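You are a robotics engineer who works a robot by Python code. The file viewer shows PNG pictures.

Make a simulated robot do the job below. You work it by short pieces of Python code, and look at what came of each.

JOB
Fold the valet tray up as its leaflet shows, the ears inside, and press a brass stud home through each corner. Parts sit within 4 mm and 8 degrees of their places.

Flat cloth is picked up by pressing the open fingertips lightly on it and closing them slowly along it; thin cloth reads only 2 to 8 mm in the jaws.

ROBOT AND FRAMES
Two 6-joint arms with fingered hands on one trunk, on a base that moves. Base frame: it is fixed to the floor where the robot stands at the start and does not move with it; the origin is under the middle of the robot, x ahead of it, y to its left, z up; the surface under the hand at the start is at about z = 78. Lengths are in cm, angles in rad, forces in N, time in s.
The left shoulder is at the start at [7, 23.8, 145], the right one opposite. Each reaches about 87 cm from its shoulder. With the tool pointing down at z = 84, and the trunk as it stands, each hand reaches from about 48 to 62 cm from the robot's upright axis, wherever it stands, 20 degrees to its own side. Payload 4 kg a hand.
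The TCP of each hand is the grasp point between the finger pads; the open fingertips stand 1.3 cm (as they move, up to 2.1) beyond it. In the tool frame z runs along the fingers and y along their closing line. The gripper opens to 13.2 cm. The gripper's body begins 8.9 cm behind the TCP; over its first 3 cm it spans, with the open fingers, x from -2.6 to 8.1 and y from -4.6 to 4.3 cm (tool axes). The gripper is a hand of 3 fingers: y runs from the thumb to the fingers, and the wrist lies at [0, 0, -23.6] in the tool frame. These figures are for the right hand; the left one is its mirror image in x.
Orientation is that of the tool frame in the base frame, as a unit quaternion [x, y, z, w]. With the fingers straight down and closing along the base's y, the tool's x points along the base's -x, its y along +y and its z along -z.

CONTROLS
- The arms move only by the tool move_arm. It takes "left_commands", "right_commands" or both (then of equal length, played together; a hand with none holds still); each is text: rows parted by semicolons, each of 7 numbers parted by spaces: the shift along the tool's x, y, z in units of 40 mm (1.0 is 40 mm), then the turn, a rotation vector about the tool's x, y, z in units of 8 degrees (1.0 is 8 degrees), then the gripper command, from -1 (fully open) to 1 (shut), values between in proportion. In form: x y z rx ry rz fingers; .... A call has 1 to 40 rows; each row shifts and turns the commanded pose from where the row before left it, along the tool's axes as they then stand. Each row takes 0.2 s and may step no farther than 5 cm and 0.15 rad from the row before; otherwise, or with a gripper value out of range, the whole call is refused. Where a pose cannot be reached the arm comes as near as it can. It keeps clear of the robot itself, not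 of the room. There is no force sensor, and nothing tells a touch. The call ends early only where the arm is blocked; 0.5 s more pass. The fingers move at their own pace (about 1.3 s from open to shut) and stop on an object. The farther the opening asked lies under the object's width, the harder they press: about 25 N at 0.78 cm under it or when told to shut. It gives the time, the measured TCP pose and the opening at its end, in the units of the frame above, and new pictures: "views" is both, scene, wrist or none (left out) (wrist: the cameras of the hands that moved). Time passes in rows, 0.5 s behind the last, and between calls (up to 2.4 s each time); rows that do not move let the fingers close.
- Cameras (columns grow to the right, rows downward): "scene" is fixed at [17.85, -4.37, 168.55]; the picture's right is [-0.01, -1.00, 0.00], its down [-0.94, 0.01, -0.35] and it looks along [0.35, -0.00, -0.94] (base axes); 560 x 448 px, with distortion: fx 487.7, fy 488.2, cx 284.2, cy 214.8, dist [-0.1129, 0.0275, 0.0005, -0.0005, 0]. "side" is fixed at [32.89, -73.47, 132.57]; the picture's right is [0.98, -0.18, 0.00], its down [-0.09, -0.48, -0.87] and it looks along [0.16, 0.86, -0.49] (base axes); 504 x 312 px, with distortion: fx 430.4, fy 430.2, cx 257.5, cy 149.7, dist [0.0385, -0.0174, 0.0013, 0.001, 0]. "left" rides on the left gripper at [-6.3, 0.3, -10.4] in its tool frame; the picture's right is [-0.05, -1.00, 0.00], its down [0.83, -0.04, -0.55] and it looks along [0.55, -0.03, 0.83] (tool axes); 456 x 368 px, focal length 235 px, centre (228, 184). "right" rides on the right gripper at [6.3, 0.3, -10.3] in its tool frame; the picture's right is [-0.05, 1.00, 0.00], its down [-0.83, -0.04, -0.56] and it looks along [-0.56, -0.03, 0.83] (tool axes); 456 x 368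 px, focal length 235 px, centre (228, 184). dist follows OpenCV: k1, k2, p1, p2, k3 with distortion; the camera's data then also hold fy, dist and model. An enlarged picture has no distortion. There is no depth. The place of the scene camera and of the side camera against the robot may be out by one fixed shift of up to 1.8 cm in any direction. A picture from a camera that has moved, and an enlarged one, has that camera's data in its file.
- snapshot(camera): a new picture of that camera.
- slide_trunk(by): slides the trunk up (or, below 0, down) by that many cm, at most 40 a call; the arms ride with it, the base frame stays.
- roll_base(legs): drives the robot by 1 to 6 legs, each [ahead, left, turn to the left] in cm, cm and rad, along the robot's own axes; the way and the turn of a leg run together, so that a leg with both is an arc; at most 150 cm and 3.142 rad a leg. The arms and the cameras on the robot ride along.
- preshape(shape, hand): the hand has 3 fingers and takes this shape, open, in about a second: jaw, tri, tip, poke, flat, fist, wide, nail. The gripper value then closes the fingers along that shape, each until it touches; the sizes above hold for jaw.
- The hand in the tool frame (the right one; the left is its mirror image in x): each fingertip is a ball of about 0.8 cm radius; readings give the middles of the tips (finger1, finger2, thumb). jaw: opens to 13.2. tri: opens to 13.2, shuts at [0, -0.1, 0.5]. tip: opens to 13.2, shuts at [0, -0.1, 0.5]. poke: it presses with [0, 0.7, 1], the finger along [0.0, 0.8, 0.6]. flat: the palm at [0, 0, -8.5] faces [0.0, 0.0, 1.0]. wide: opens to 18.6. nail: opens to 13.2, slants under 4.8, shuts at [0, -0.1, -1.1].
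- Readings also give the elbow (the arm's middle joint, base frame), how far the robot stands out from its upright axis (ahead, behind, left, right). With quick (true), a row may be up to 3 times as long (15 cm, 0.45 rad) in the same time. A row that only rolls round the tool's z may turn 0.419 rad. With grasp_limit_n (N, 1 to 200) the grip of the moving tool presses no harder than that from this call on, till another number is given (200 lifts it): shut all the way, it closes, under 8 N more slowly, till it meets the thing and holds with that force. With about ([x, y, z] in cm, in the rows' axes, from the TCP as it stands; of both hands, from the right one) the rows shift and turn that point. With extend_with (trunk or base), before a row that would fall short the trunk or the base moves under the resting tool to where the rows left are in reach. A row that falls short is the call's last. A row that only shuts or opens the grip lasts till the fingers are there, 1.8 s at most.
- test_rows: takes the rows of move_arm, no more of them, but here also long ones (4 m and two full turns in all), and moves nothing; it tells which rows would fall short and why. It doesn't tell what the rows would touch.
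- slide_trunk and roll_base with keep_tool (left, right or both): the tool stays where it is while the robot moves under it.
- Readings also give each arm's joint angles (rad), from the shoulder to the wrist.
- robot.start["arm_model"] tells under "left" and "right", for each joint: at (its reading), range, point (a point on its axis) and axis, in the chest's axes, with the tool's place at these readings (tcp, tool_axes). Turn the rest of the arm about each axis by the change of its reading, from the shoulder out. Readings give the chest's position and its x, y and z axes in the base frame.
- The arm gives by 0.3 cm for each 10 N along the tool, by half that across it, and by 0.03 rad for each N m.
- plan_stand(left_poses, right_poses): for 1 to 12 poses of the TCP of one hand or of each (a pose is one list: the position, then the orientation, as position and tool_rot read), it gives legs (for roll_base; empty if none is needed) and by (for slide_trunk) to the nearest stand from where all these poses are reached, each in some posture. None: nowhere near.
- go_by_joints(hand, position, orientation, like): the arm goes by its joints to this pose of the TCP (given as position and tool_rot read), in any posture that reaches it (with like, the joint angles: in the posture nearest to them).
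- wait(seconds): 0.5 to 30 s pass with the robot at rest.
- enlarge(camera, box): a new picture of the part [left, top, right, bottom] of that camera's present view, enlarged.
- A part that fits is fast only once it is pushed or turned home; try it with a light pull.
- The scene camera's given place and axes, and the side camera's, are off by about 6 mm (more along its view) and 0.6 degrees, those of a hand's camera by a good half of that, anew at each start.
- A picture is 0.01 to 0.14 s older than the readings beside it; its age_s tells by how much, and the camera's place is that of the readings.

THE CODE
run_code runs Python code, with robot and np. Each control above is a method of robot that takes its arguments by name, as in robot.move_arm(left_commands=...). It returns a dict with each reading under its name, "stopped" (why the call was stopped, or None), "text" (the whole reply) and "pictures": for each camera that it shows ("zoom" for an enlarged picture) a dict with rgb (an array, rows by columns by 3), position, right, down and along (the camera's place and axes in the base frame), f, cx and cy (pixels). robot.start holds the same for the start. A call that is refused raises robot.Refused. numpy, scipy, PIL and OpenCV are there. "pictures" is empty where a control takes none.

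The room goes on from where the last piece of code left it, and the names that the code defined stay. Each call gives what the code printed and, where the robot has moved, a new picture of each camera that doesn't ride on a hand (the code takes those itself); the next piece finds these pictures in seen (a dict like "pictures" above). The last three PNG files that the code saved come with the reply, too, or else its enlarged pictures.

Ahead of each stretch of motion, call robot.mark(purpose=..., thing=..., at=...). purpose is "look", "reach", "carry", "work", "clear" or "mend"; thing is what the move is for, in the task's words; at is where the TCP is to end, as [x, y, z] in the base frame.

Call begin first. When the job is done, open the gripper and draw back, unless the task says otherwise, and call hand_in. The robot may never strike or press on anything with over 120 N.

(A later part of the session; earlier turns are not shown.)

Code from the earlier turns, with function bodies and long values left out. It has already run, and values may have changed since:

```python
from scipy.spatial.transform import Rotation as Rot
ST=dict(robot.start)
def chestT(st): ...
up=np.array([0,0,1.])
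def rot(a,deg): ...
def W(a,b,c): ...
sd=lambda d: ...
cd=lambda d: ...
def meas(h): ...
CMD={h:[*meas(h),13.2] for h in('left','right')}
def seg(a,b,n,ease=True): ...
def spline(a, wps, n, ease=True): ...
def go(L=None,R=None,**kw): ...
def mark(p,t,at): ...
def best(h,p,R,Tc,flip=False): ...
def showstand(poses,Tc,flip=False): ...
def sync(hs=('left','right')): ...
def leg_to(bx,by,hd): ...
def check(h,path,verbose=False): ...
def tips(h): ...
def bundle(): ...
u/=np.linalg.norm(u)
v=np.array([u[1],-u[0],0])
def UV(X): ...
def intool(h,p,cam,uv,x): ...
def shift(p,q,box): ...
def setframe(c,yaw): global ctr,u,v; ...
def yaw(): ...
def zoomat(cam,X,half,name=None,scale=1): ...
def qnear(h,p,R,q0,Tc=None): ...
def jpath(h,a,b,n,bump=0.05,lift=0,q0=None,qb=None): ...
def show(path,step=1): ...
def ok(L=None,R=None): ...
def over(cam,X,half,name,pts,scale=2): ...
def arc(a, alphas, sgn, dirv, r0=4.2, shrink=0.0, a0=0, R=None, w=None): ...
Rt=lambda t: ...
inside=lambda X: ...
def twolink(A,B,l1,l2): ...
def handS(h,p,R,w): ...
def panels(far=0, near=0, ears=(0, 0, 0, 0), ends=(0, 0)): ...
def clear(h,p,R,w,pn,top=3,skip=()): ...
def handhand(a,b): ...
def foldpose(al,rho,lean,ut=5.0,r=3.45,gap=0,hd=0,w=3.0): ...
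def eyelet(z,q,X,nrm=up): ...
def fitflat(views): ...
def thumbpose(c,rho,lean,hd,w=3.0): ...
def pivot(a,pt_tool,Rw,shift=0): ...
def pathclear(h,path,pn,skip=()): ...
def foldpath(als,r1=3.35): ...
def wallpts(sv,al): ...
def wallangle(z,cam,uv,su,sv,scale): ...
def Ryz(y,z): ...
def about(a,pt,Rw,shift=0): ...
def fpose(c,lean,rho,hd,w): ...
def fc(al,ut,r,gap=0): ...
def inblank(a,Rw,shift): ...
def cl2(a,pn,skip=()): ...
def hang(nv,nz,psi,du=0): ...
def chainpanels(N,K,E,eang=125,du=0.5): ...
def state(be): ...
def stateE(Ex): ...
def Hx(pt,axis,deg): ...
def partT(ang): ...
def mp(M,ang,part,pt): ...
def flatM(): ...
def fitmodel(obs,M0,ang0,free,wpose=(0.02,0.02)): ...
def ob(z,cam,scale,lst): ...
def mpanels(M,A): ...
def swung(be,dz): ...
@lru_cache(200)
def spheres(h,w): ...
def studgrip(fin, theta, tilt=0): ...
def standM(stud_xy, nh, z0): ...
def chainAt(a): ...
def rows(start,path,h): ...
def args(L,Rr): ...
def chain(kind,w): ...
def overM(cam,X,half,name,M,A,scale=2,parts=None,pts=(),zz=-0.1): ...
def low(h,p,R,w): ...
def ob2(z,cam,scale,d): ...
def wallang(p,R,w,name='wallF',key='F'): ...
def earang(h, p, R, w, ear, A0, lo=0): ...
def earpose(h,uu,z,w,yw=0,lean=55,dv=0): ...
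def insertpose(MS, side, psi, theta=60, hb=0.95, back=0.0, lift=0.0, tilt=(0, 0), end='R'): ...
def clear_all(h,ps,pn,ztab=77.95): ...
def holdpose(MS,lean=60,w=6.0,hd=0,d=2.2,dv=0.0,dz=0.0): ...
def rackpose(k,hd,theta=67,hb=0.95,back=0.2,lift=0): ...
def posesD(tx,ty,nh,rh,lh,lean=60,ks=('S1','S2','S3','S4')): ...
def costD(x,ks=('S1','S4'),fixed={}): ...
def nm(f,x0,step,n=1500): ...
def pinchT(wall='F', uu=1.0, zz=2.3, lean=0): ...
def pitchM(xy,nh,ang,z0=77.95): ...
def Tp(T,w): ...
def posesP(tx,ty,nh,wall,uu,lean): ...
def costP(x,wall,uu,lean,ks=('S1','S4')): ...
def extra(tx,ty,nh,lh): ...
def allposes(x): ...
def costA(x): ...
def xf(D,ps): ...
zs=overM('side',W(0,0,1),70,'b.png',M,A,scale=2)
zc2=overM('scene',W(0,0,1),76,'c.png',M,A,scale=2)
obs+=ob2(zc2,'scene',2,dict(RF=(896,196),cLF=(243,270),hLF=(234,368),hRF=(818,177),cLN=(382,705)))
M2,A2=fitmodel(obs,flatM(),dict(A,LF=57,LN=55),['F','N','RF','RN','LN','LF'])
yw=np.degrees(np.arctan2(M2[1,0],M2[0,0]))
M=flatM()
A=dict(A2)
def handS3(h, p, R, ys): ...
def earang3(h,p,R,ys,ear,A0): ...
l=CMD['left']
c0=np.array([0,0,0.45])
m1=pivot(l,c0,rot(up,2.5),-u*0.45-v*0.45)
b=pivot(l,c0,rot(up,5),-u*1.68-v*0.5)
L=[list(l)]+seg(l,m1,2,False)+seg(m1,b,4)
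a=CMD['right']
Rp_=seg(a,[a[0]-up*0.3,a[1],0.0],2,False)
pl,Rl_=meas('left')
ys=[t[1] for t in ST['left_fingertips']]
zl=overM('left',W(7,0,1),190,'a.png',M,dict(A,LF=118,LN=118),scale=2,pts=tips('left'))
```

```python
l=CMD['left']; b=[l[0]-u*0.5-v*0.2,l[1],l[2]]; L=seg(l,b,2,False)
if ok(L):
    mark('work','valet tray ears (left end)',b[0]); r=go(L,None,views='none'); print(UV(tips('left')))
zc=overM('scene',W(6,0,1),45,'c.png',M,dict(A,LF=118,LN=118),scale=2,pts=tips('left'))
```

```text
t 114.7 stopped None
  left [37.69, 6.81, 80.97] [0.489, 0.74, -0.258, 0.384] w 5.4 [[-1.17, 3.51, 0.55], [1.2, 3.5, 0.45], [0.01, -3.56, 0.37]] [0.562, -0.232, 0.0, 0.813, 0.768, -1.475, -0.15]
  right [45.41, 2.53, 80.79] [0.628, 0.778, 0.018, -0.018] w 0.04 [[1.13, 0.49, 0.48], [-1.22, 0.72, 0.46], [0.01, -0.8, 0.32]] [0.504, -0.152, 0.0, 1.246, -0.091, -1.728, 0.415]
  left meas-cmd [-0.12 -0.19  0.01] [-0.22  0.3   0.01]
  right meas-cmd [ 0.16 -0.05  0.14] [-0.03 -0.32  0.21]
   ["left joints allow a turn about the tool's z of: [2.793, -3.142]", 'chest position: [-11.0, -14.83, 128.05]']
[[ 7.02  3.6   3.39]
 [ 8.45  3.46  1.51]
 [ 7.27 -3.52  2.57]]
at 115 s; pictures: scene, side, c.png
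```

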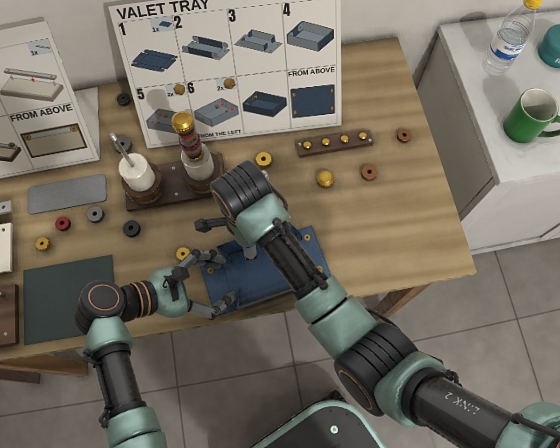

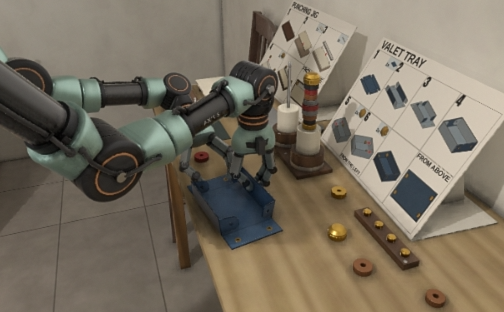

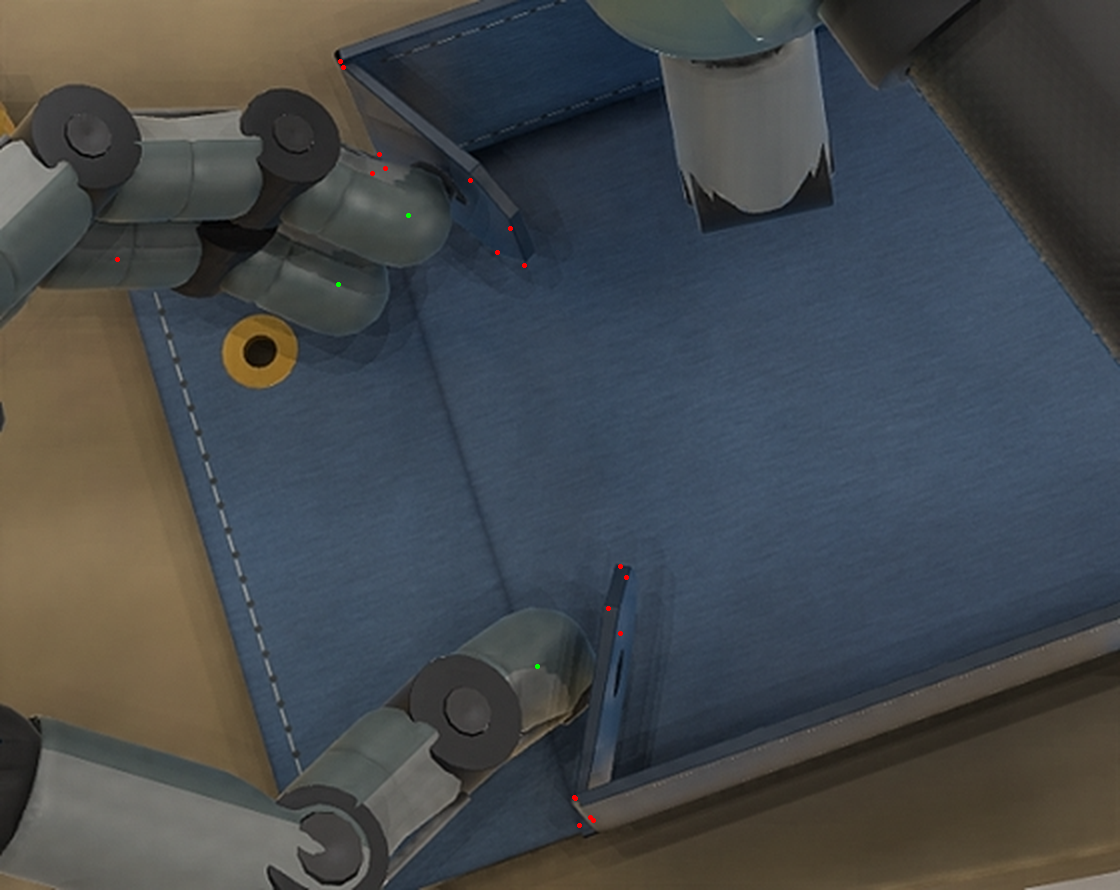

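```python
TX,TY,NH=39.9,5.4,99.0
MS=standM((TX,TY),NH,78.0); Tc=chestT(ST)
for lh in(-5,0,5,10):
    print(lh,['%.2f'%best('left',*holdpose(MS,60,6,lh,d=d_,dz=dz_)[:2],Tc)[1] for d_,dz_ in((-8,2),(-6,2),(-4,2),(-2,2),(0,2.2),(1.5,1.6),(2.2,0))])
WAIT=holdpose(MS,60,6,2,d=-6.5,dz=2)
l=CMD['left']; l1=[l[0]+u*2.0+up*0.4,l[1],6.0]; l1[2]=l[2]; l2=[l[0]+u*4.0+up*3.5,l[1],l[2]]
L=seg(l,l1,2,False)+spline(l1,[l2,WAIT],16)
check('left',L); pathclear('left',L[2:],mpanels(M,dict(A,LF=75,LN=75))); print(min(handhand(x,CMD['right']) for x in L)); print(ok(L))
```

```text
-5 ['-0.96', '-0.80', '-0.65', '-0.52', '-0.38', '-0.38', '-0.54']
0 ['-0.41', '0.15', '0.25', '0.25', '0.25', '0.18', '0.17']
5 ['0.23', '0.23', '0.23', '0.24', '0.16', '0.04', '0.02']
10 ['0.24', '0.25', '0.25', '0.23', '0.05', '-0.07', '-0.10']
left min margin 0.10 max step 0.15 [ 0.94 -0.12  0.5   0.94 -1.74 -1.82]
left least clearances [((1.89, 't0tip', 'earLN'), 0), ((3.17, 't0tip', 'earLN'), 1), ((4.0, 't0tip', 'earLN'), 2), ((4.9, 't0tip', 'earLN'), 3)]
(2.34, 'f1nail', 'cam')
True
at 115 s; pictures: scene, side
```

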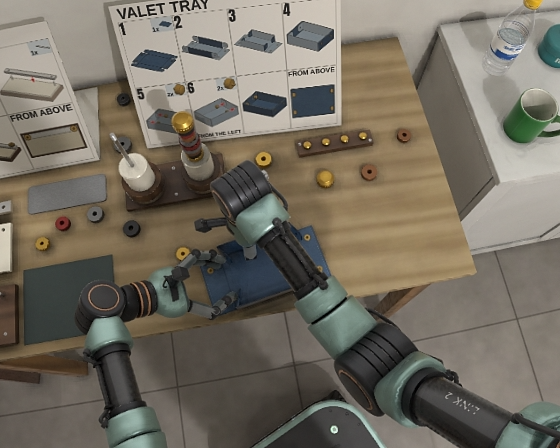

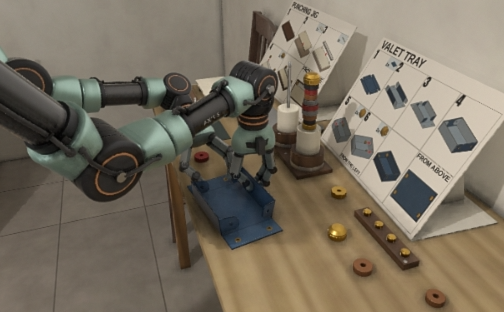

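```python
WAIT=holdpose(MS,60,6,3,d=-6.5,dz=2)
L=seg(l,l1,2,False)+spline(l1,[l2,WAIT],16)
a=CMD['right']; Rp_=[list(a)]*4+seg(a,[a[0]+up*0.25,a[1],0.0],2,False)
if ok(L,Rp_):
    mark('clear','valet tray ears (left end)',WAIT[0]); r=go(L,Rp_,views='none')
A=dict(A,LF=75,LN=75)
zl=overM('left',W(3,0,1),150,'a.png',M,A,scale=2)
zs=overM('side',W(0,0,1),70,'b.png',M,A,scale=2)
zc=overM('scene',W(0,0,1),76,'c.png',M,A,scale=2)
```

```text
t 118.7 stopped None
  left [38.38, 14.06, 92.84] [0.861, 0.088, 0.05, 0.498] w 5.88 [[-1.22, 3.8, 0.51], [1.17, 3.76, 0.48], [0.01, -3.9, 0.35]] [0.876, -0.119, 0.0, 0.628, 0.944, -1.768, -1.765]
  right [45.42, 2.77, 80.8] [0.628, 0.778, 0.017, -0.018] w 0.03 [[1.13, 0.49, 0.48], [-1.22, 0.72, 0.46], [0.01, -0.8, 0.32]] [0.504, -0.155, 0.0, 1.248, -0.093, -1.73, 0.417]
  left meas-cmd [-0.01 -0.06 -0.09] [-0.1   0.07 -0.38]
  right meas-cmd [ 0.17  0.19 -0.1 ] [-0.12 -0.25  0.21]
   ["left joints allow a turn about the tool's z of: [1.222, -4.712]", "right joints allow a turn about the tool's z of: [2.443, -3.316]", 'chest position: [-10.93, -14.9, 127.95]']
at 119 s; pictures: scene, side, a.png, b.png, c.png
```

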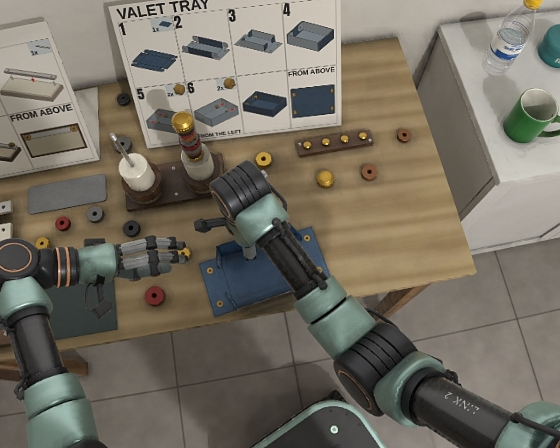

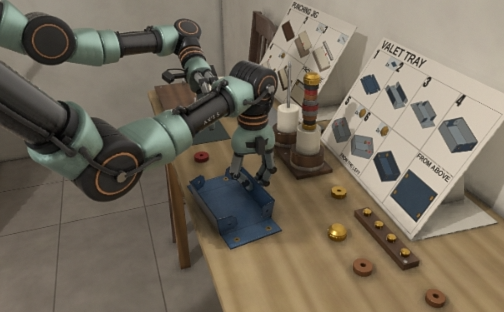

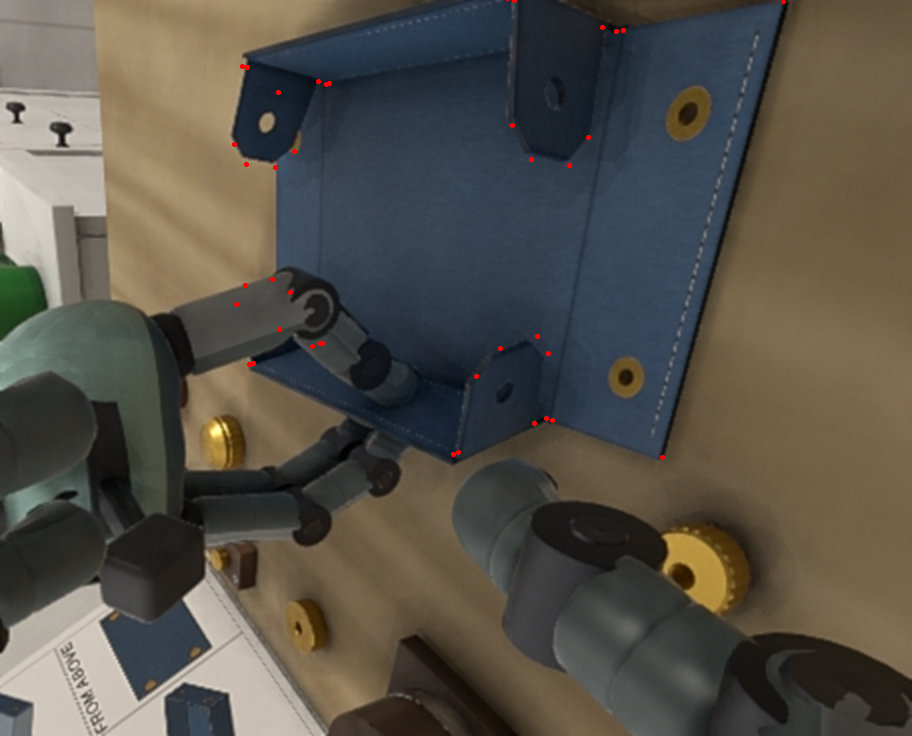

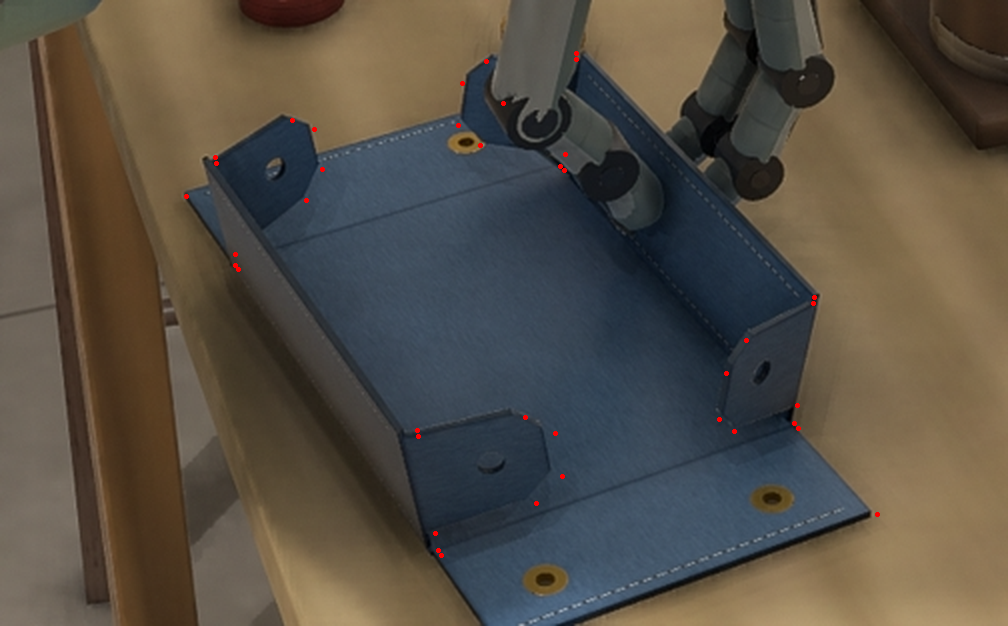

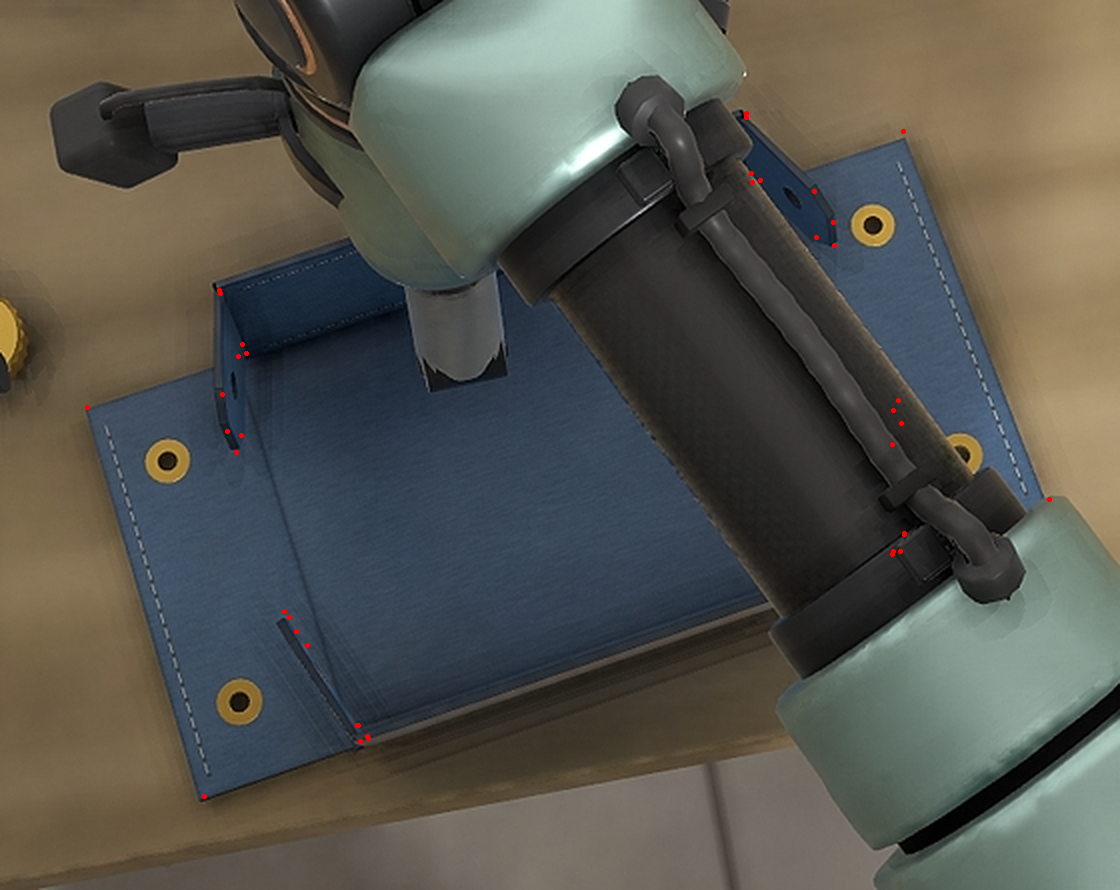

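```python
obs=ob2(zl,'left',2,dict(LN=(689,113),LF=(626,377),hLN=(554,93),hLF=(505,392),hRN=(267,122),cRN=(244,56),cLF=(454,461),cRF=(251,361)))
obs+=ob2(zs,'side',2,dict(LF=(466,142),RF=(771,498),RN=(545,579),cRN=(402,432),cRF=(817,296),cLN=(206,158),hRN=(490,462),hRF=(762,372),hLN=(275,167)))
obs+=ob2(zc,'scene',2,dict(RF=(872,225),LF=(167,461),LN=(239,702),cLF=(216,286),hLF=(234,385),hRF=(793,196),cLN=(358,745),cRF=(741,113)))
M2,A2=fitmodel(obs,flatM(),A,['F','N','RF','RN','LN','LF']); yw=np.degrees(np.arctan2(M2[1,0],M2[0,0])); print(M2,yw)
setframe(M2[:2,3],yw); M=flatM(); A=dict(A2)
def T4(p,R): T=np.eye(4); T[:3,:3]=R; T[:3,3]=p; return T
def pitchpath(G,c0,n0,c1,n1,a0,a1,F0,F1,n,gap=0.2,wall='F',lag=1.0,w=0.0,gap1=0.1):
    # G: commanded tool pose in the pinched wall's frame
    out=[];Ms=[]
    s=np.arange(1,n+1)/n; s=0.4*s+0.6*(0.5-0.5*np.cos(np.pi*s))
    for t in s:
        ang=a0+(a1-a0)*t; k=t**lag; k=k*k*(3-2*k)
        Mx=pitchM(np.array(c0)*(1-k)+np.array(c1)*k,n0+(n1-n0)*k,ang,78.0+gap*np.sin(np.pi*t)**0.5+gap1*t)
        Ax=dict(A,**{wall:F0+(F1-F0)*k,'R':ang}); T=Mx@partT(Ax)[wall]@G; out.append(Tp(T,w)); Ms.append((Mx,Ax))
    return out,Ms
C0=W(-7.5,0,0)[:2]; N0=yw+90
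G=np.linalg.inv(pitchM(C0,N0,0,78.0)@partT(A)['F'])@T4(*CMD['right'][:2]); print(G, np.abs(pitchM(C0,N0,0,78.0)-M).max())
Rp_,Ms=pitchpath(G,C0,N0,(TX,TY),NH,0,90,A['F'],90,20)
check('right',Rp_)
for i in range(0,20,2):
    Mx,Ax=Ms[i+1]; print(i+1,Rp_[i+1][0],clear('left',*CMD['left'],mpanels(Mx,Ax),1),handhand(CMD['left'],Rp_[i+1]),clear('right',*Rp_[i+1],[],1),mp(Mx,Ax,'L',(11.7,5.5,0)))
print(ok(None,Rp_))
```

```text
res [0.04 0.08 0.03 0.13 0.04 0.06 0.04 0.26 0.02 0.06 0.05 0.03 0.06 0.05 0.02 0.13 0.06 0.02 0.06 0.07 0.01 0.08 0.1  0.17 0.06] {'F': 79.5, 'N': 81.4, 'RF': 69.2, 'RN': 72.0, 'LN': 76.1, 'LF': 77.9}
[[ 0.95 -0.31  0.   40.03]
 [ 0.31  0.95 -0.   -0.58]
 [-0.    0.    1.   78.23]
 [ 0.    0.    0.    1.  ]] 17.863708612363048
[[ 0.07  0.18 -0.98  8.33]
 [ 0.99 -0.1   0.05  1.4 ]
 [-0.09 -0.98 -0.19 -0.02]
 [ 0.    0.    0.    1.  ]] 1.4210854715202004e-14
right min margin 0.24 max step 0.13 [ 0.18  0.22  1.09  2.01 -1.11 -0.25]
1 [45.32  2.43 81.74] [(8.91, 'tnail', 'earLF')] (3.4, 'f2nail', 'cam') [(1.91, 'f2nail', 'table')] [41.71 12.28 79.93]
3 [45.42  2.45 82.89] [(6.86, 'tnail', 'endL')] (4.48, 'f2nail', 'cam') [(2.88, 'f2nail', 'table')] [41.85 12.48 82.45]
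5 [45.53  2.82 84.22] [(4.28, 'tnail', 'endL')] (6.37, 'f2nail', 'cam') [(4.04, 'f2nail', 'table')] [42.18 12.84 85.55]
7 [45.62  3.52 85.55] [(2.58, 't0tip', 'endL')] (8.49, 'f2nail', 'cam') [(5.23, 'f2nail', 'table')] [42.7  13.21 88.88]
9 [45.64  4.34 86.64] [(3.18, 'f10tip', 'endL')] (10.39, 'f2nail', 'cam') [(6.28, 'f2nail', 'table')] [43.33 13.26 92.  ]
11 [45.6   4.95 87.36] [(0.64, 'f10tip', 'endL')] (9.98, 'f2nail', 'f10tip') [(7.04, 'f2nail', 'table')] [43.92 12.68 94.5 ]
13 [45.55  5.11 87.66] [(0.22, 'f1nail', 'endL')] (9.69, 'f2nail', 'f10tip') [(7.46, 'f2nail', 'table')] [44.41 11.39 96.19]
15 [45.54  4.77 87.62] [(2.07, 'f1nail', 'endL')] (9.79, 'f2nail', 'tnail') [(5.11, 'box', 'table')] [44.79  9.59 97.09]
17 [45.6   4.11 87.39] [(3.84, 'f1nail', 'endL')] (10.19, 'f2nail', 'tnail') [(3.12, 'box', 'table')] [45.11  7.68 97.42]
19 [45.7   3.45 87.1 ] [(5.25, 'f1nail', 'endL')] (10.74, 'f2nail', 'tnail') [(1.7, 'box', 'table')] [45.35  6.16 97.4 ]
True
at 119 s; pictures: scene, side
```

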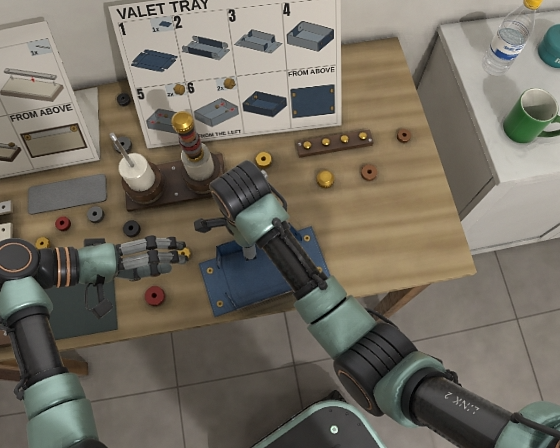

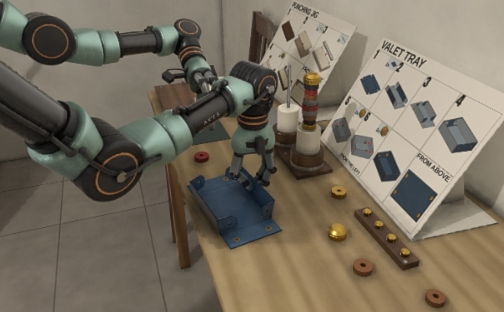

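```python
Rp_,Ms=pitchpath(G,C0,N0,(TX,TY),NH,0,90,A['F'],90,20,lag=1.6)
check('right',Rp_); print(min(clear('left',*CMD['left'],mpanels(Mx,Ax),1)[0] for Mx,Ax in Ms))
if ok(None,Rp_):
    mark('work','valet tray (stand it on its end wall)',Rp_[-1][0]); r=go(None,Rp_,views='none')
MS,AS_=Ms[-1]; cS=MS[:3,3]
zr=overM('right',cS,228,'a.png',MS,AS_,scale=2)
zs=overM('side',cS,80,'b.png',MS,AS_,scale=2)
zc=overM('scene',cS,70,'c.png',MS,AS_,scale=2)
```

```text
right min margin 0.24 max step 0.14 [ 0.18  0.22  1.09  2.01 -1.11 -0.25]
(1.98, 'f2nail', 'endL')
t 123.7 stopped None
  left [38.43, 14.02, 92.85] [0.861, 0.091, 0.051, 0.498] w 5.88 [[-1.22, 3.8, 0.51], [1.17, 3.76, 0.48], [0.01, -3.9, 0.35]] [0.876, -0.119, 0.0, 0.628, 0.944, -1.768, -1.761]
  right [45.6, 3.32, 87.03] [-0.518, -0.455, -0.493, 0.53] w 0.02 [[1.23, 0.52, 0.49], [-1.21, 0.51, 0.4], [-0.02, -0.9, 0.31]] [0.162, 0.227, 0.0, 1.11, 2.011, -1.112, -0.246]
  left meas-cmd [ 0.04 -0.1  -0.08] [-0.1   0.14 -0.03]
  right meas-cmd [-0.1  -0.13 -0.07] [-0.2  -0.13  0.17]
   ["right joints allow a turn about the tool's z of: [3.142, -2.618]", 'chest position: [-10.91, -14.95, 127.94]']
at 124 s; pictures: scene, side, a.png, b.png, c.png
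```

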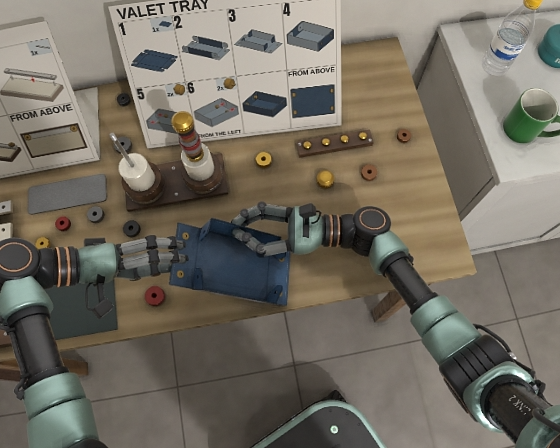

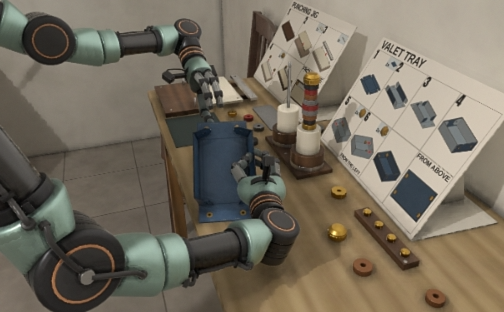

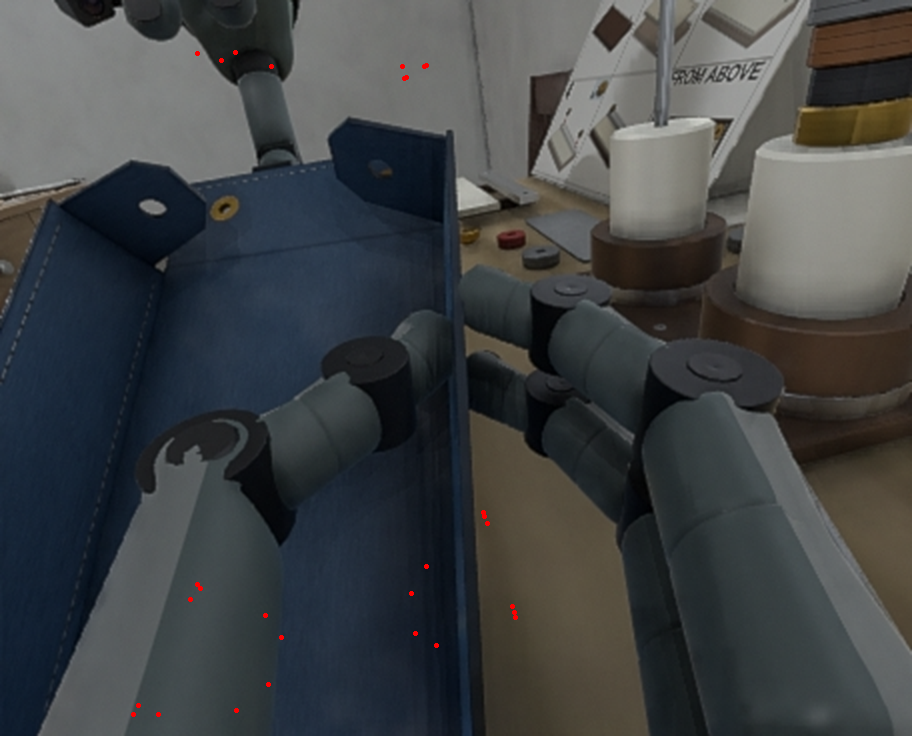

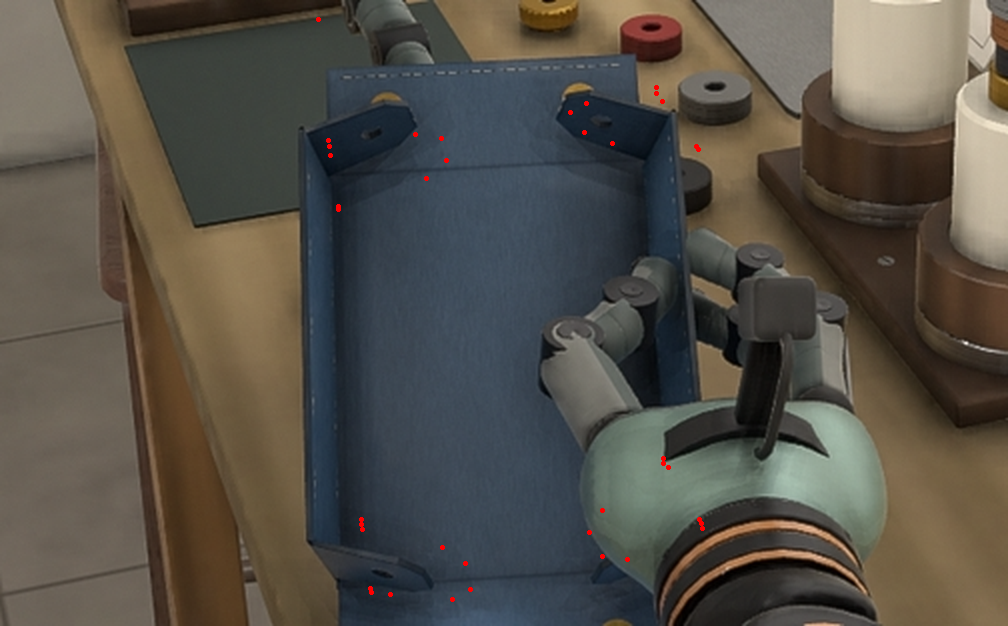

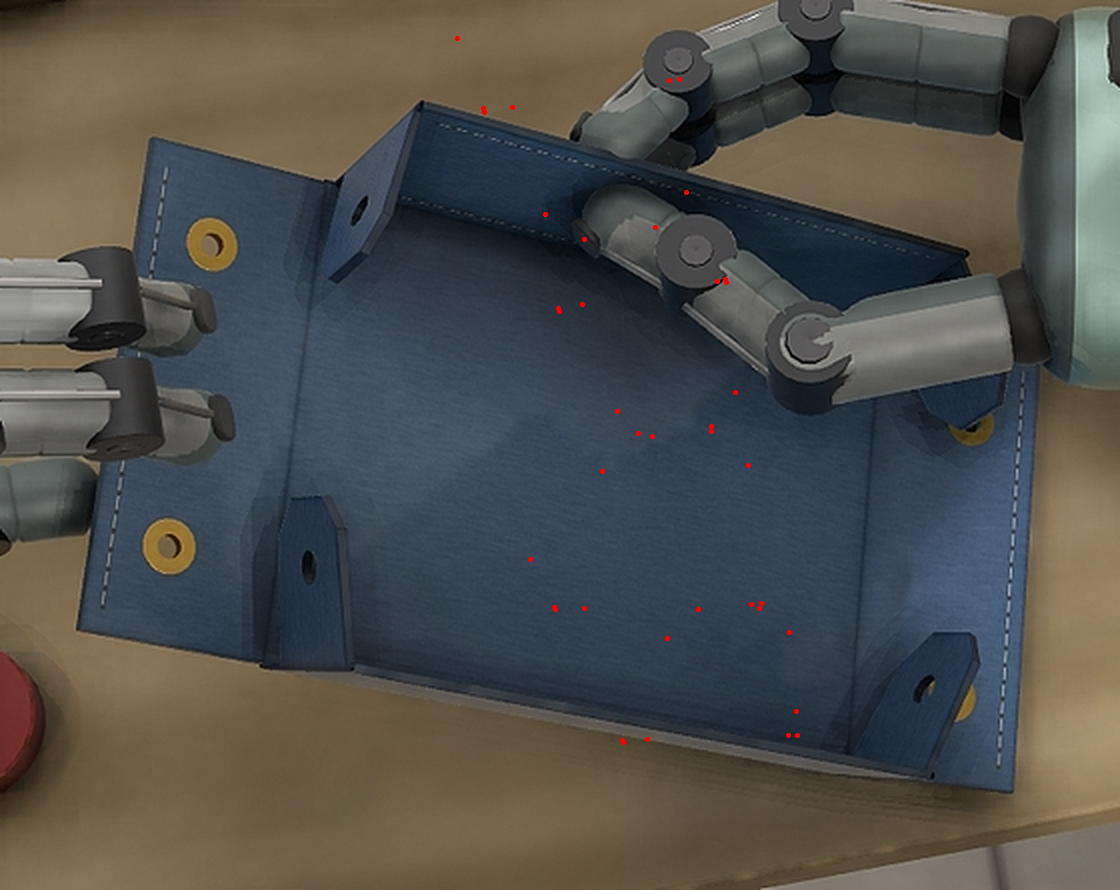

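```python
obs=ob2(zr,'right',2,dict(LN=(224,208),hLN=(152,206),hLF=(380,169),cLN=(52,201),cLF=(450,131)))
obs+=ob2(zs,'side',2,dict(hLN=(371,133),hLF=(601,121),cLN=(302,128),cLF=(674,111),hRN=(382,573),cRN=(311,541)))
obs+=ob(zs,'side',2,[((329,69),'L',(11.73,-5.5,0)),((636,55),'L',(11.73,5.5,0))])
obs+=ob2(zc,'scene',2,dict(LF=(212,244),LN=(169,546),hLF=(359,209),hLN=(308,566),hRN=(924,689),cLF=(421,103),cRF=(965,251),cLN=(352,671),cRN=(932,777)))
obs+=ob(zc,'scene',2,[((151,138),'L',(11.73,5.5,0)),((77,629),'L',(11.73,-5.5,0)),((1013,792),'R',(-11.73,-5.5,0))])
M0=pitchM((38,-2),82,38,79.5)
M3,A3=fitmodel(obs,M0,dict(A,R=16),['F','N','RN','LN','LF','R','L'],wpose=(0.001,0.001)); print(M3)
print('pitch',np.degrees(np.arcsin(M3[2,1])),'roll',np.degrees(np.arcsin(M3[2,0])),'heading',np.degrees(np.arctan2(M3[1,0],M3[0,0]))+90)
for k,part,pt in(('creaseN','base',(-7.5,-5.5,-0.2)),('creaseF','base',(-7.5,5.5,-0.2)),('tipN','R',(-11.73,-5.5,-0.2)),('tipF','R',(-11.73,5.5,-0.2)),('LtipN','L',(11.73,-5.5,-0.2)),('LtipF','L',(11.73,5.5,-0.2))): print(k,mp(M3,A3,part,pt))
TF=M3@partT(A3)['F']; print('tips in wall F (v,u,z):',(np.linalg.inv(TF)@np.c_[tips('right'),np.ones(3)].T).T[:,:3]); print(tips('left'))
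```

```text
res [0.11 0.08 0.04 0.03 0.13 0.16 0.13 0.04 0.03 0.07 0.05 0.13 0.07 0.04 0.03 0.1  0.1  0.07 0.03 0.02 0.08 0.04 0.06 0.04 0.06] {'F': 77.5, 'N': 81.8, 'RN': 71.2, 'LN': 74.1, 'LF': 76.2, 'R': 18.1, 'L': -0.5}
[[ 1.    0.07 -0.05 39.44]
 [-0.08  0.81 -0.58  4.82]
 [-0.    0.58  0.81 84.01]
 [ 0.    0.    0.    1.  ]]
pitch 35.584080803566636 roll -0.04525591812502616 heading 85.15335438653771
creaseN [33.45 -0.68 79.49]
creaseF [44.41 -1.61 79.48]
tipN [33.1  -4.73 78.21]
tipF [44.06 -5.66 78.2 ]
LtipN [34.78 14.92 90.65]
LtipF [45.74 13.99 90.64]
tips in wall F (v,u,z): [[ 9.53  2.05 -0.62]
 [ 7.54  0.64 -0.8 ]
 [ 8.44  1.23  0.7 ]]
[[37.73 11.48 95.89]
 [40.06 12.02 95.87]
 [38.09 15.63 89.3 ]]
at 124 s; pictures: none, as the robot has not moved
```

```python
pr,Rr_=meas('right'); Tc=chestT(ST)
tp=tips('right'); PC=(tp[0]+tp[1]+2*tp[2])/4   # pinch centre
nF=TF[:3,2]; print(PC,nF,Rr_[:,1])
def swingM(dang,lift=0,Fang=None,sh=np.zeros(3)):
    Rw=rot(-nF,dang); T=np.eye(4); T[:3,:3]=Rw; T[:3,3]=PC-Rw@PC+up*lift+sh
    Ax=dict(A3,F=A3['F'] if Fang is None else Fang); return T@TF@np.linalg.inv(partT(Ax)['F']),Ax
for dang,Fang in((0,None),(15,80),(30,85),(45,88),(55,90),(57,90)):
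    Mx,Ax=swingM(dang,0,Fang); print(dang,'pitch %.1f roll %.1f head %.1f'%(np.degrees(np.arctan2(Mx[2,1],Mx[2,2])),np.degrees(np.arcsin(Mx[2,0])),np.degrees(np.arctan2(Mx[1,0],Mx[0,0]))+90),mp(Mx,Ax,'base',(-7.5,0,-0.2)),mp(Mx,dict(Ax,R=12),'R',(-11.73,0,-0.2)),mp(Mx,Ax,'base',(6,3,-1.1)))
def lpose(c,lean,hd,w,part):
    n=np.array([cd(hd),sd(hd),0]); R=Ryz(up,-n*sd(lean)-up*cd(lean)); b=np.array([0,-(w/2+0.93),0.4]) if part=='t' else np.array([0,w/2+0.83,0.5]); return [c-R@b,R,w]
for part,w_ in(('t',11),('f',6)):
  for dang,Fang,lift in((0,None,0),(15,80,2),(30,85,3.5),(55,90,0)):
    Mx,Ax=swingM(dang,lift,Fang); c=mp(Mx,Ax,'base',(6.3,3,-1.1)); print(part,dang,c)
    for lean in(50,60,70,80): print('   ',lean,['%5.2f'%best('left',*lpose(c,lean,hd,w_,part)[:2],Tc)[1] for hd in(85,92,99,106,113)],clear('left',*lpose(c,lean,99,w_,part),[x for x in mpanels(Mx,Ax) if x[0]!='base'],1))
```

```text
[45.42  3.7  87.06] [-0.98 -0.04  0.18] [ 0.99 -0.02 -0.1 ]
0 pitch 35.6 roll -0.0 head 85.2 [38.93 -1.15 79.48] [38.6  -5.03 77.78] [42.9  10.06 86.61]
15 pitch 50.3 roll -3.8 head 84.7 [38.65  1.05 78.77] [38.17 -2.25 76.14] [43.15 10.   88.35]
30 pitch 65.5 roll -8.1 head 87.9 [38.47  3.12 78.68] [37.9   0.62 75.3 ] [43.36  9.36 90.05]
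45 pitch 80.9 roll -9.9 head 90.5 [38.41  5.3  78.98] [37.74  3.77 75.07] [43.6   8.37 91.46]
55 pitch 91.2 roll -10.2 head 92.5 [38.42  6.68 79.44] [37.72  5.85 75.33] [43.73  7.52 92.21]
57 pitch 93.2 roll -10.2 head 92.5 [38.43  6.98 79.55] [37.72  6.3  75.42] [43.76  7.35 92.34]
t 0 [42.92 10.3  86.78]
    50 ['-1.51', '-0.99', '-0.47', ' 0.06', '-0.12'] [(-0.97, 't2', 'endL')]
    60 ['-2.19', '-1.54', '-0.90', ' 0.10', ' 0.15'] [(-0.19, 't2', 'endL')]
    70 ['-2.95', '-2.21', '-1.46', '-0.73', ' 0.32'] [(0.17, 't0', 'endL')]
    80 ['-3.79', '-2.96', '-2.14', '-1.33', '-0.54'] [(0.36, 't0', 'endL')]
t 15 [43.18 10.18 90.58]
    50 ['-1.23', '-0.71', ' 0.18', '-0.02', '-0.18'] [(0.08, 't0', 'endL')]
    60 ['-1.85', '-1.21', '-0.56', ' 0.27', ' 0.08'] [(0.27, 't0', 'endL')]
    70 ['-2.56', '-1.81', '-1.06', '-0.32', ' 0.33'] [(0.41, 't0', 'endL')]
    80 ['-3.32', '-2.49', '-1.66', '-0.85', ' 0.30'] [(0.51, 't0', 'endL')]
t 30 [43.41  9.48 93.82]
    50 ['-1.00', '-0.48', ' 0.06', '-0.11', '-0.26'] [(0.37, 't0', 'endL')]
    60 ['-1.57', '-0.92', ' 0.09', ' 0.16', '-0.01'] [(0.47, 't0', 'endL')]
    70 ['-2.21', '-1.46', '-0.71', ' 0.33', ' 0.22'] [(0.56, 't0tip', 'endL')]
    80 ['-2.91', '-2.07', '-1.25', '-0.43', ' 0.38'] [(0.56, 't0tip', 'endL')]
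t 55 [43.79  7.51 92.51]
    50 ['-1.08', '-0.55', '-0.07', '-0.25', '-0.42'] [(0.56, 't0tip', 'endL')]
    60 ['-1.63', '-0.98', '-0.33', ' 0.02', '-0.16'] [(0.56, 't0tip', 'endL')]
    70 ['-2.27', '-1.51', '-0.76', ' 0.30', ' 0.08'] [(0.56, 't0tip', 'endL')]
    80 ['-2.97', '-2.13', '-1.30', '-0.48', ' 0.30'] [(0.56, 't0tip', 'endL')]
f 0 [42.92 10.3  86.78]
    50 ['-3.26', '-2.49', '-1.73', '-0.98', ' 0.13'] [(-0.86, 'f21', 'endL')]
    60 ['-4.10', '-3.26', '-2.43', '-1.61', '-0.81'] [(-1.02, 'f21', 'endL')]
    70 ['-4.96', '-4.09', '-3.21', '-2.35', '-1.51'] [(-0.71, 'f11', 'endL')]
    80 ['-5.83', '-4.94', '-4.05', '-3.17', '-2.32'] [(-0.88, 't2', 'table')]
f 15 [43.18 10.18 90.58]
    50 ['-2.83', '-2.06', '-1.29', '-0.54', ' 0.41'] [(-1.02, 'f11', 'endL')]
    60 ['-3.59', '-2.76', '-1.92', '-1.10', '-0.01'] [(-0.53, 'f11', 'endL')]
    70 ['-4.38', '-3.50', '-2.62', '-1.76', '-0.92'] [(-0.14, 'f11', 'endL')]
    80 ['-5.18', '-4.28', '-3.38', '-2.50', '-1.65'] [(0.15, 'f10', 'endL')]
f 30 [43.41  9.48 93.82]
    50 ['-2.46', '-1.68', '-0.91', ' 0.23', ' 0.29'] [(-0.27, 'f11', 'endL')]
    60 ['-3.15', '-2.31', '-1.47', '-0.65', ' 0.41'] [(0.09, 'f10', 'endL')]
    70 ['-3.87', '-2.99', '-2.11', '-1.24', '-0.40'] [(0.3, 'f10', 'endL')]
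    80 ['-4.60', '-3.70', '-2.80', '-1.92', '-1.06'] [(0.5, 'f10', 'endL')]
f 55 [43.79  7.51 92.51]
    50 ['-2.52', '-1.74', '-0.97', ' 0.18', ' 0.14'] [(0.4, 'f10', 'endL')]
    60 ['-3.22', '-2.38', '-1.53', '-0.71', ' 0.36'] [(0.57, 'f10', 'endL')]
    70 ['-3.96', '-3.07', '-2.18', '-1.32', '-0.49'] [(0.59, 'f2nail', 'wallF')]
    80 ['-4.70', '-3.80', '-2.90', '-2.02', '-1.17'] [(0.58, 'f2nail', 'endL')]
at 124 s; pictures: none, as the robot has not moved
```

```python
pc_w=(np.linalg.inv(TF)@np.r_[PC,1])[:3]
Mfin=pitchM((TX,TY),NH,90,78.05); TFf=Mfin@partT(dict(A3,F=90))['F']; PCf=TFf[:3,:3]@pc_w+TFf[:3,3]; nFf=TFf[:3,2]
ax_=np.cross(nF,nFf); angc=np.degrees(np.arcsin(np.linalg.norm(ax_))); ax_/=np.linalg.norm(ax_); print(PCf-PC,angc,ax_)
Rtot=TFf[:3,:3]@(rot(ax_,angc)@TF[:3,:3]).T; DANG=np.degrees(Rot.from_matrix(Rtot).magnitude()); print('swing',DANG)
a=CMD['right']
def sw(k,dang,lift,Fang):
    Rc=rot(ax_,angc*k); sh=(PCf-PC)*k+up*lift
    T=np.eye(4); T[:3,:3]=Rc@rot(-nF,dang); T[:3,3]=PC-T[:3,:3]@PC+sh
    Ax=dict(A3,F=Fang); Mx=T@TF@np.linalg.inv(partT(Ax)['F'])
    return about(a,PC,Rc,sh),Mx,Ax
keys=[(0.1,0,0.6,78),(0.25,0,1.3,78),(0.4,0,1.9,78),(0.55,0,2.4,79),(0.7,0,2.8,80),(0.85,3,3.1,81),(1,9,3.4,83),(1,16,3.6,85),(1,23,3.6,87),(1,30,3.3,88),(1,36,2.7,89),(1,42,1.9,90),(1,47,1.2,90),(1,51,0.6,90),(1,DANG,0.2,90),(1,DANG+1,0,90)]
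Rp_=[];Ms=[]
for kk in keys:
    ps,Mx,Ax=sw(*kk); Rp_.append(ps); Ms.append((Mx,Ax))
WT=9.5
L=[]
for i,(Mx,Ax) in enumerate(Ms):
    if i>=4: L.append(lpose(mp(Mx,Ax,'base',(6.3,3,-1.1-(0.5 if i==4 else 0))),69,106.5,WT,'t'))
L=seg(CMD['left'],L[0],5)+L[1:]
for i,(Mx,Ax) in enumerate(Ms):
    tipN,tipF=[mp(Mx,dict(Ax,R=11),'R',(-11.73,s_,-0.2)) for s_ in(-5.5,5.5)]
    print(i,'pitch %.0f'%np.degrees(np.arctan2(Mx[2,1],Mx[2,2])),'tip',tipN[1:],tipF[1:],'crease z %.2f'%mp(Mx,Ax,'base',(-7.5,0,-0.1))[2],clear('left',*L[i],mpanels(Mx,Ax),2),handhand(L[i],Rp_[i])[0])
check('left',L); check('right',Rp_); print(ok(L,Rp_))
```

```text
[ 0.29 -0.41 -0.13] 12.056181568348107 [ 0.13 -0.84  0.53]
swing 53.17871747344121
0 pitch 36 tip [-4.74 78.15] [-5.49 78.25] crease z 80.07 [(2.47, 't0tip', 'endL'), (3.85, 't0tip', 'base')] 10.75
1 pitch 36 tip [-4.96 78.48] [-5.52 78.87] crease z 80.56 [(2.0, 't0tip', 'endL'), (2.71, 't0tip', 'base')] 9.6
2 pitch 36 tip [-5.17 78.72] [-5.55 79.4 ] crease z 80.97 [(1.29, 't0tip', 'endL'), (1.42, 't0tip', 'base')] 7.53
3 pitch 37 tip [-5.49 79.03] [-5.58 79.85] crease z 81.36 [(0.73, 't0tip', 'base'), (0.79, 't0tip', 'endL')] 5.78
4 pitch 37 tip [-5.8  79.25] [-5.59 80.2 ] crease z 81.65 [(0.5, 't0tip', 'base'), (0.74, 't0', 'endL')] 4.85
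5 pitch 40 tip [-5.52 78.98] [-5.09 80.01] crease z 81.62 [(-0.0, 't0tip', 'base'), (0.31, 't0', 'endL')] 4.56
6 pitch 46 tip [-4.76 78.52] [-4.01 79.45] crease z 81.49 [(-0.0, 't0tip', 'base'), (0.4, 't0', 'endL')] 4.54
7 pitch 53 tip [-3.6  78.25] [-2.64 78.83] crease z 81.44 [(0.0, 't0tip', 'base'), (0.46, 't0', 'endL')] 4.44
8 pitch 60 tip [-2.41 77.9 ] [-1.18 78.19] crease z 81.29 [(-0.0, 't0tip', 'base'), (0.53, 't0', 'endL')] 4.36
9 pitch 67 tip [-1.03 77.28] [ 0.34 77.43] crease z 80.91 [(-0.0, 't0tip', 'base'), (0.56, 't0tip', 'endL')] 4.34
10 pitch 73 tip [ 0.14 76.53] [ 1.68 76.58] crease z 80.33 [(0.0, 't0tip', 'base'), (0.56, 't0tip', 'endL')] 4.28
11 pitch 79 tip [ 1.32 75.68] [ 3.04 75.68] crease z 79.64 [(-0.0, 't0tip', 'base'), (0.56, 't0tip', 'endL')] 4.19
12 pitch 84 tip [ 2.45 75.01] [ 4.17 75.01] crease z 79.08 [(-0.0, 't0tip', 'base'), (0.56, 't0tip', 'endL')] 4.17
13 pitch 88 tip [ 3.35 74.5 ] [ 5.07 74.5 ] crease z 78.64 [(0.0, 't0tip', 'base'), (0.56, 't0tip', 'endL')] 4.17
14 pitch 90 tip [ 3.84 74.18] [ 5.56 74.18] crease z 78.35 [(-0.0, 't0tip', 'base'), (0.56, 't0tip', 'endL')] 4.18
15 pitch 91 tip [ 4.06 74.02] [ 5.78 74.02] crease z 78.20 [(-0.0, 't0tip', 'base'), (0.56, 't0tip', 'endL')] 4.18
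left row 4 out of reach
right min margin 0.68 max step 0.04 [ 0.3   0.24  0.89  2.   -1.3  -0.47]
True
at 124 s; pictures: scene, side
```

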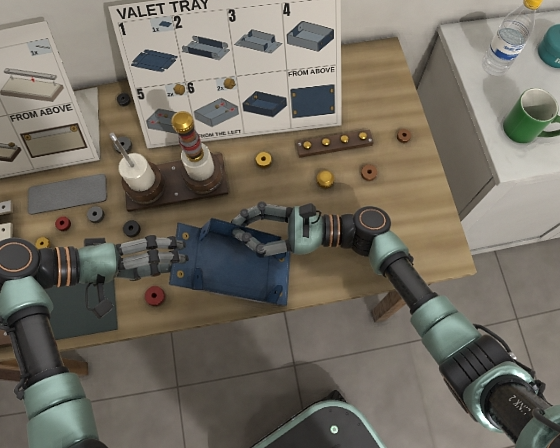

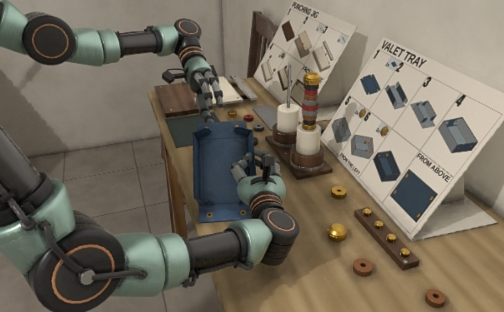

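```python
L=[lpose(mp(Mx,Ax,'base',(6.3,3,-1.1-(0.5 if i==4 else 0))),68,109-2.0*(i-4)/11,WT,'t') for i,(Mx,Ax) in enumerate(Ms) if i>=4]
L=seg(CMD['left'],L[0],5)+L[1:]
check('left',L)
if ok(L[:9],Rp_[:9]):
    mark('mend','valet tray (swing it upright)',L[8][0]); r=go(L[:9],Rp_[:9],views='none')
Mx,Ax=Ms[8]; Ax=dict(Ax,R=11); cS=Mx[:3,3]
zr=overM('right',cS,228,'a.png',Mx,Ax,scale=2)
zs=overM('side',cS,90,'b.png',Mx,Ax,scale=2)
zc=overM('scene',cS,70,'c.png',Mx,Ax,scale=2)
```

```text
left min margin 0.11 max step 0.09 [ 0.83 -0.27  0.72  1.01 -1.64 -1.6 ]
t 126.0 stopped None
  left [43.21, 7.03, 98.18] [0.818, 0.133, 0.089, 0.553] w 9.34 [[-1.26, 5.5, 0.5], [1.22, 5.43, 0.55], [-0.03, -5.88, 0.36]] [0.82, -0.237, 0.0, 0.775, 1.028, -1.662, -1.567]
  right [46.04, 2.99, 90.47] [-0.438, -0.518, -0.514, 0.526] w 0.1 [[1.2, 0.48, 0.44], [-1.27, 0.62, 0.61], [-0.02, -0.9, 0.31]] [0.234, 0.267, 0.0, 1.096, 2.004, -1.248, -0.342]
  left meas-cmd [ 0.22 -0.23 -0.04] [-0.13  0.05  0.14]
  right meas-cmd [ 0.04 -0.08 -0.15] [0.34 0.13 0.17]
   ["left joints allow a turn about the tool's z of: [1.396, -4.538]", "right joints allow a turn about the tool's z of: [3.316, -2.618]", 'chest position: [-10.93, -14.97, 128.03]']
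at 126 s; pictures: scene, side, a.png, b.png, c.png
```

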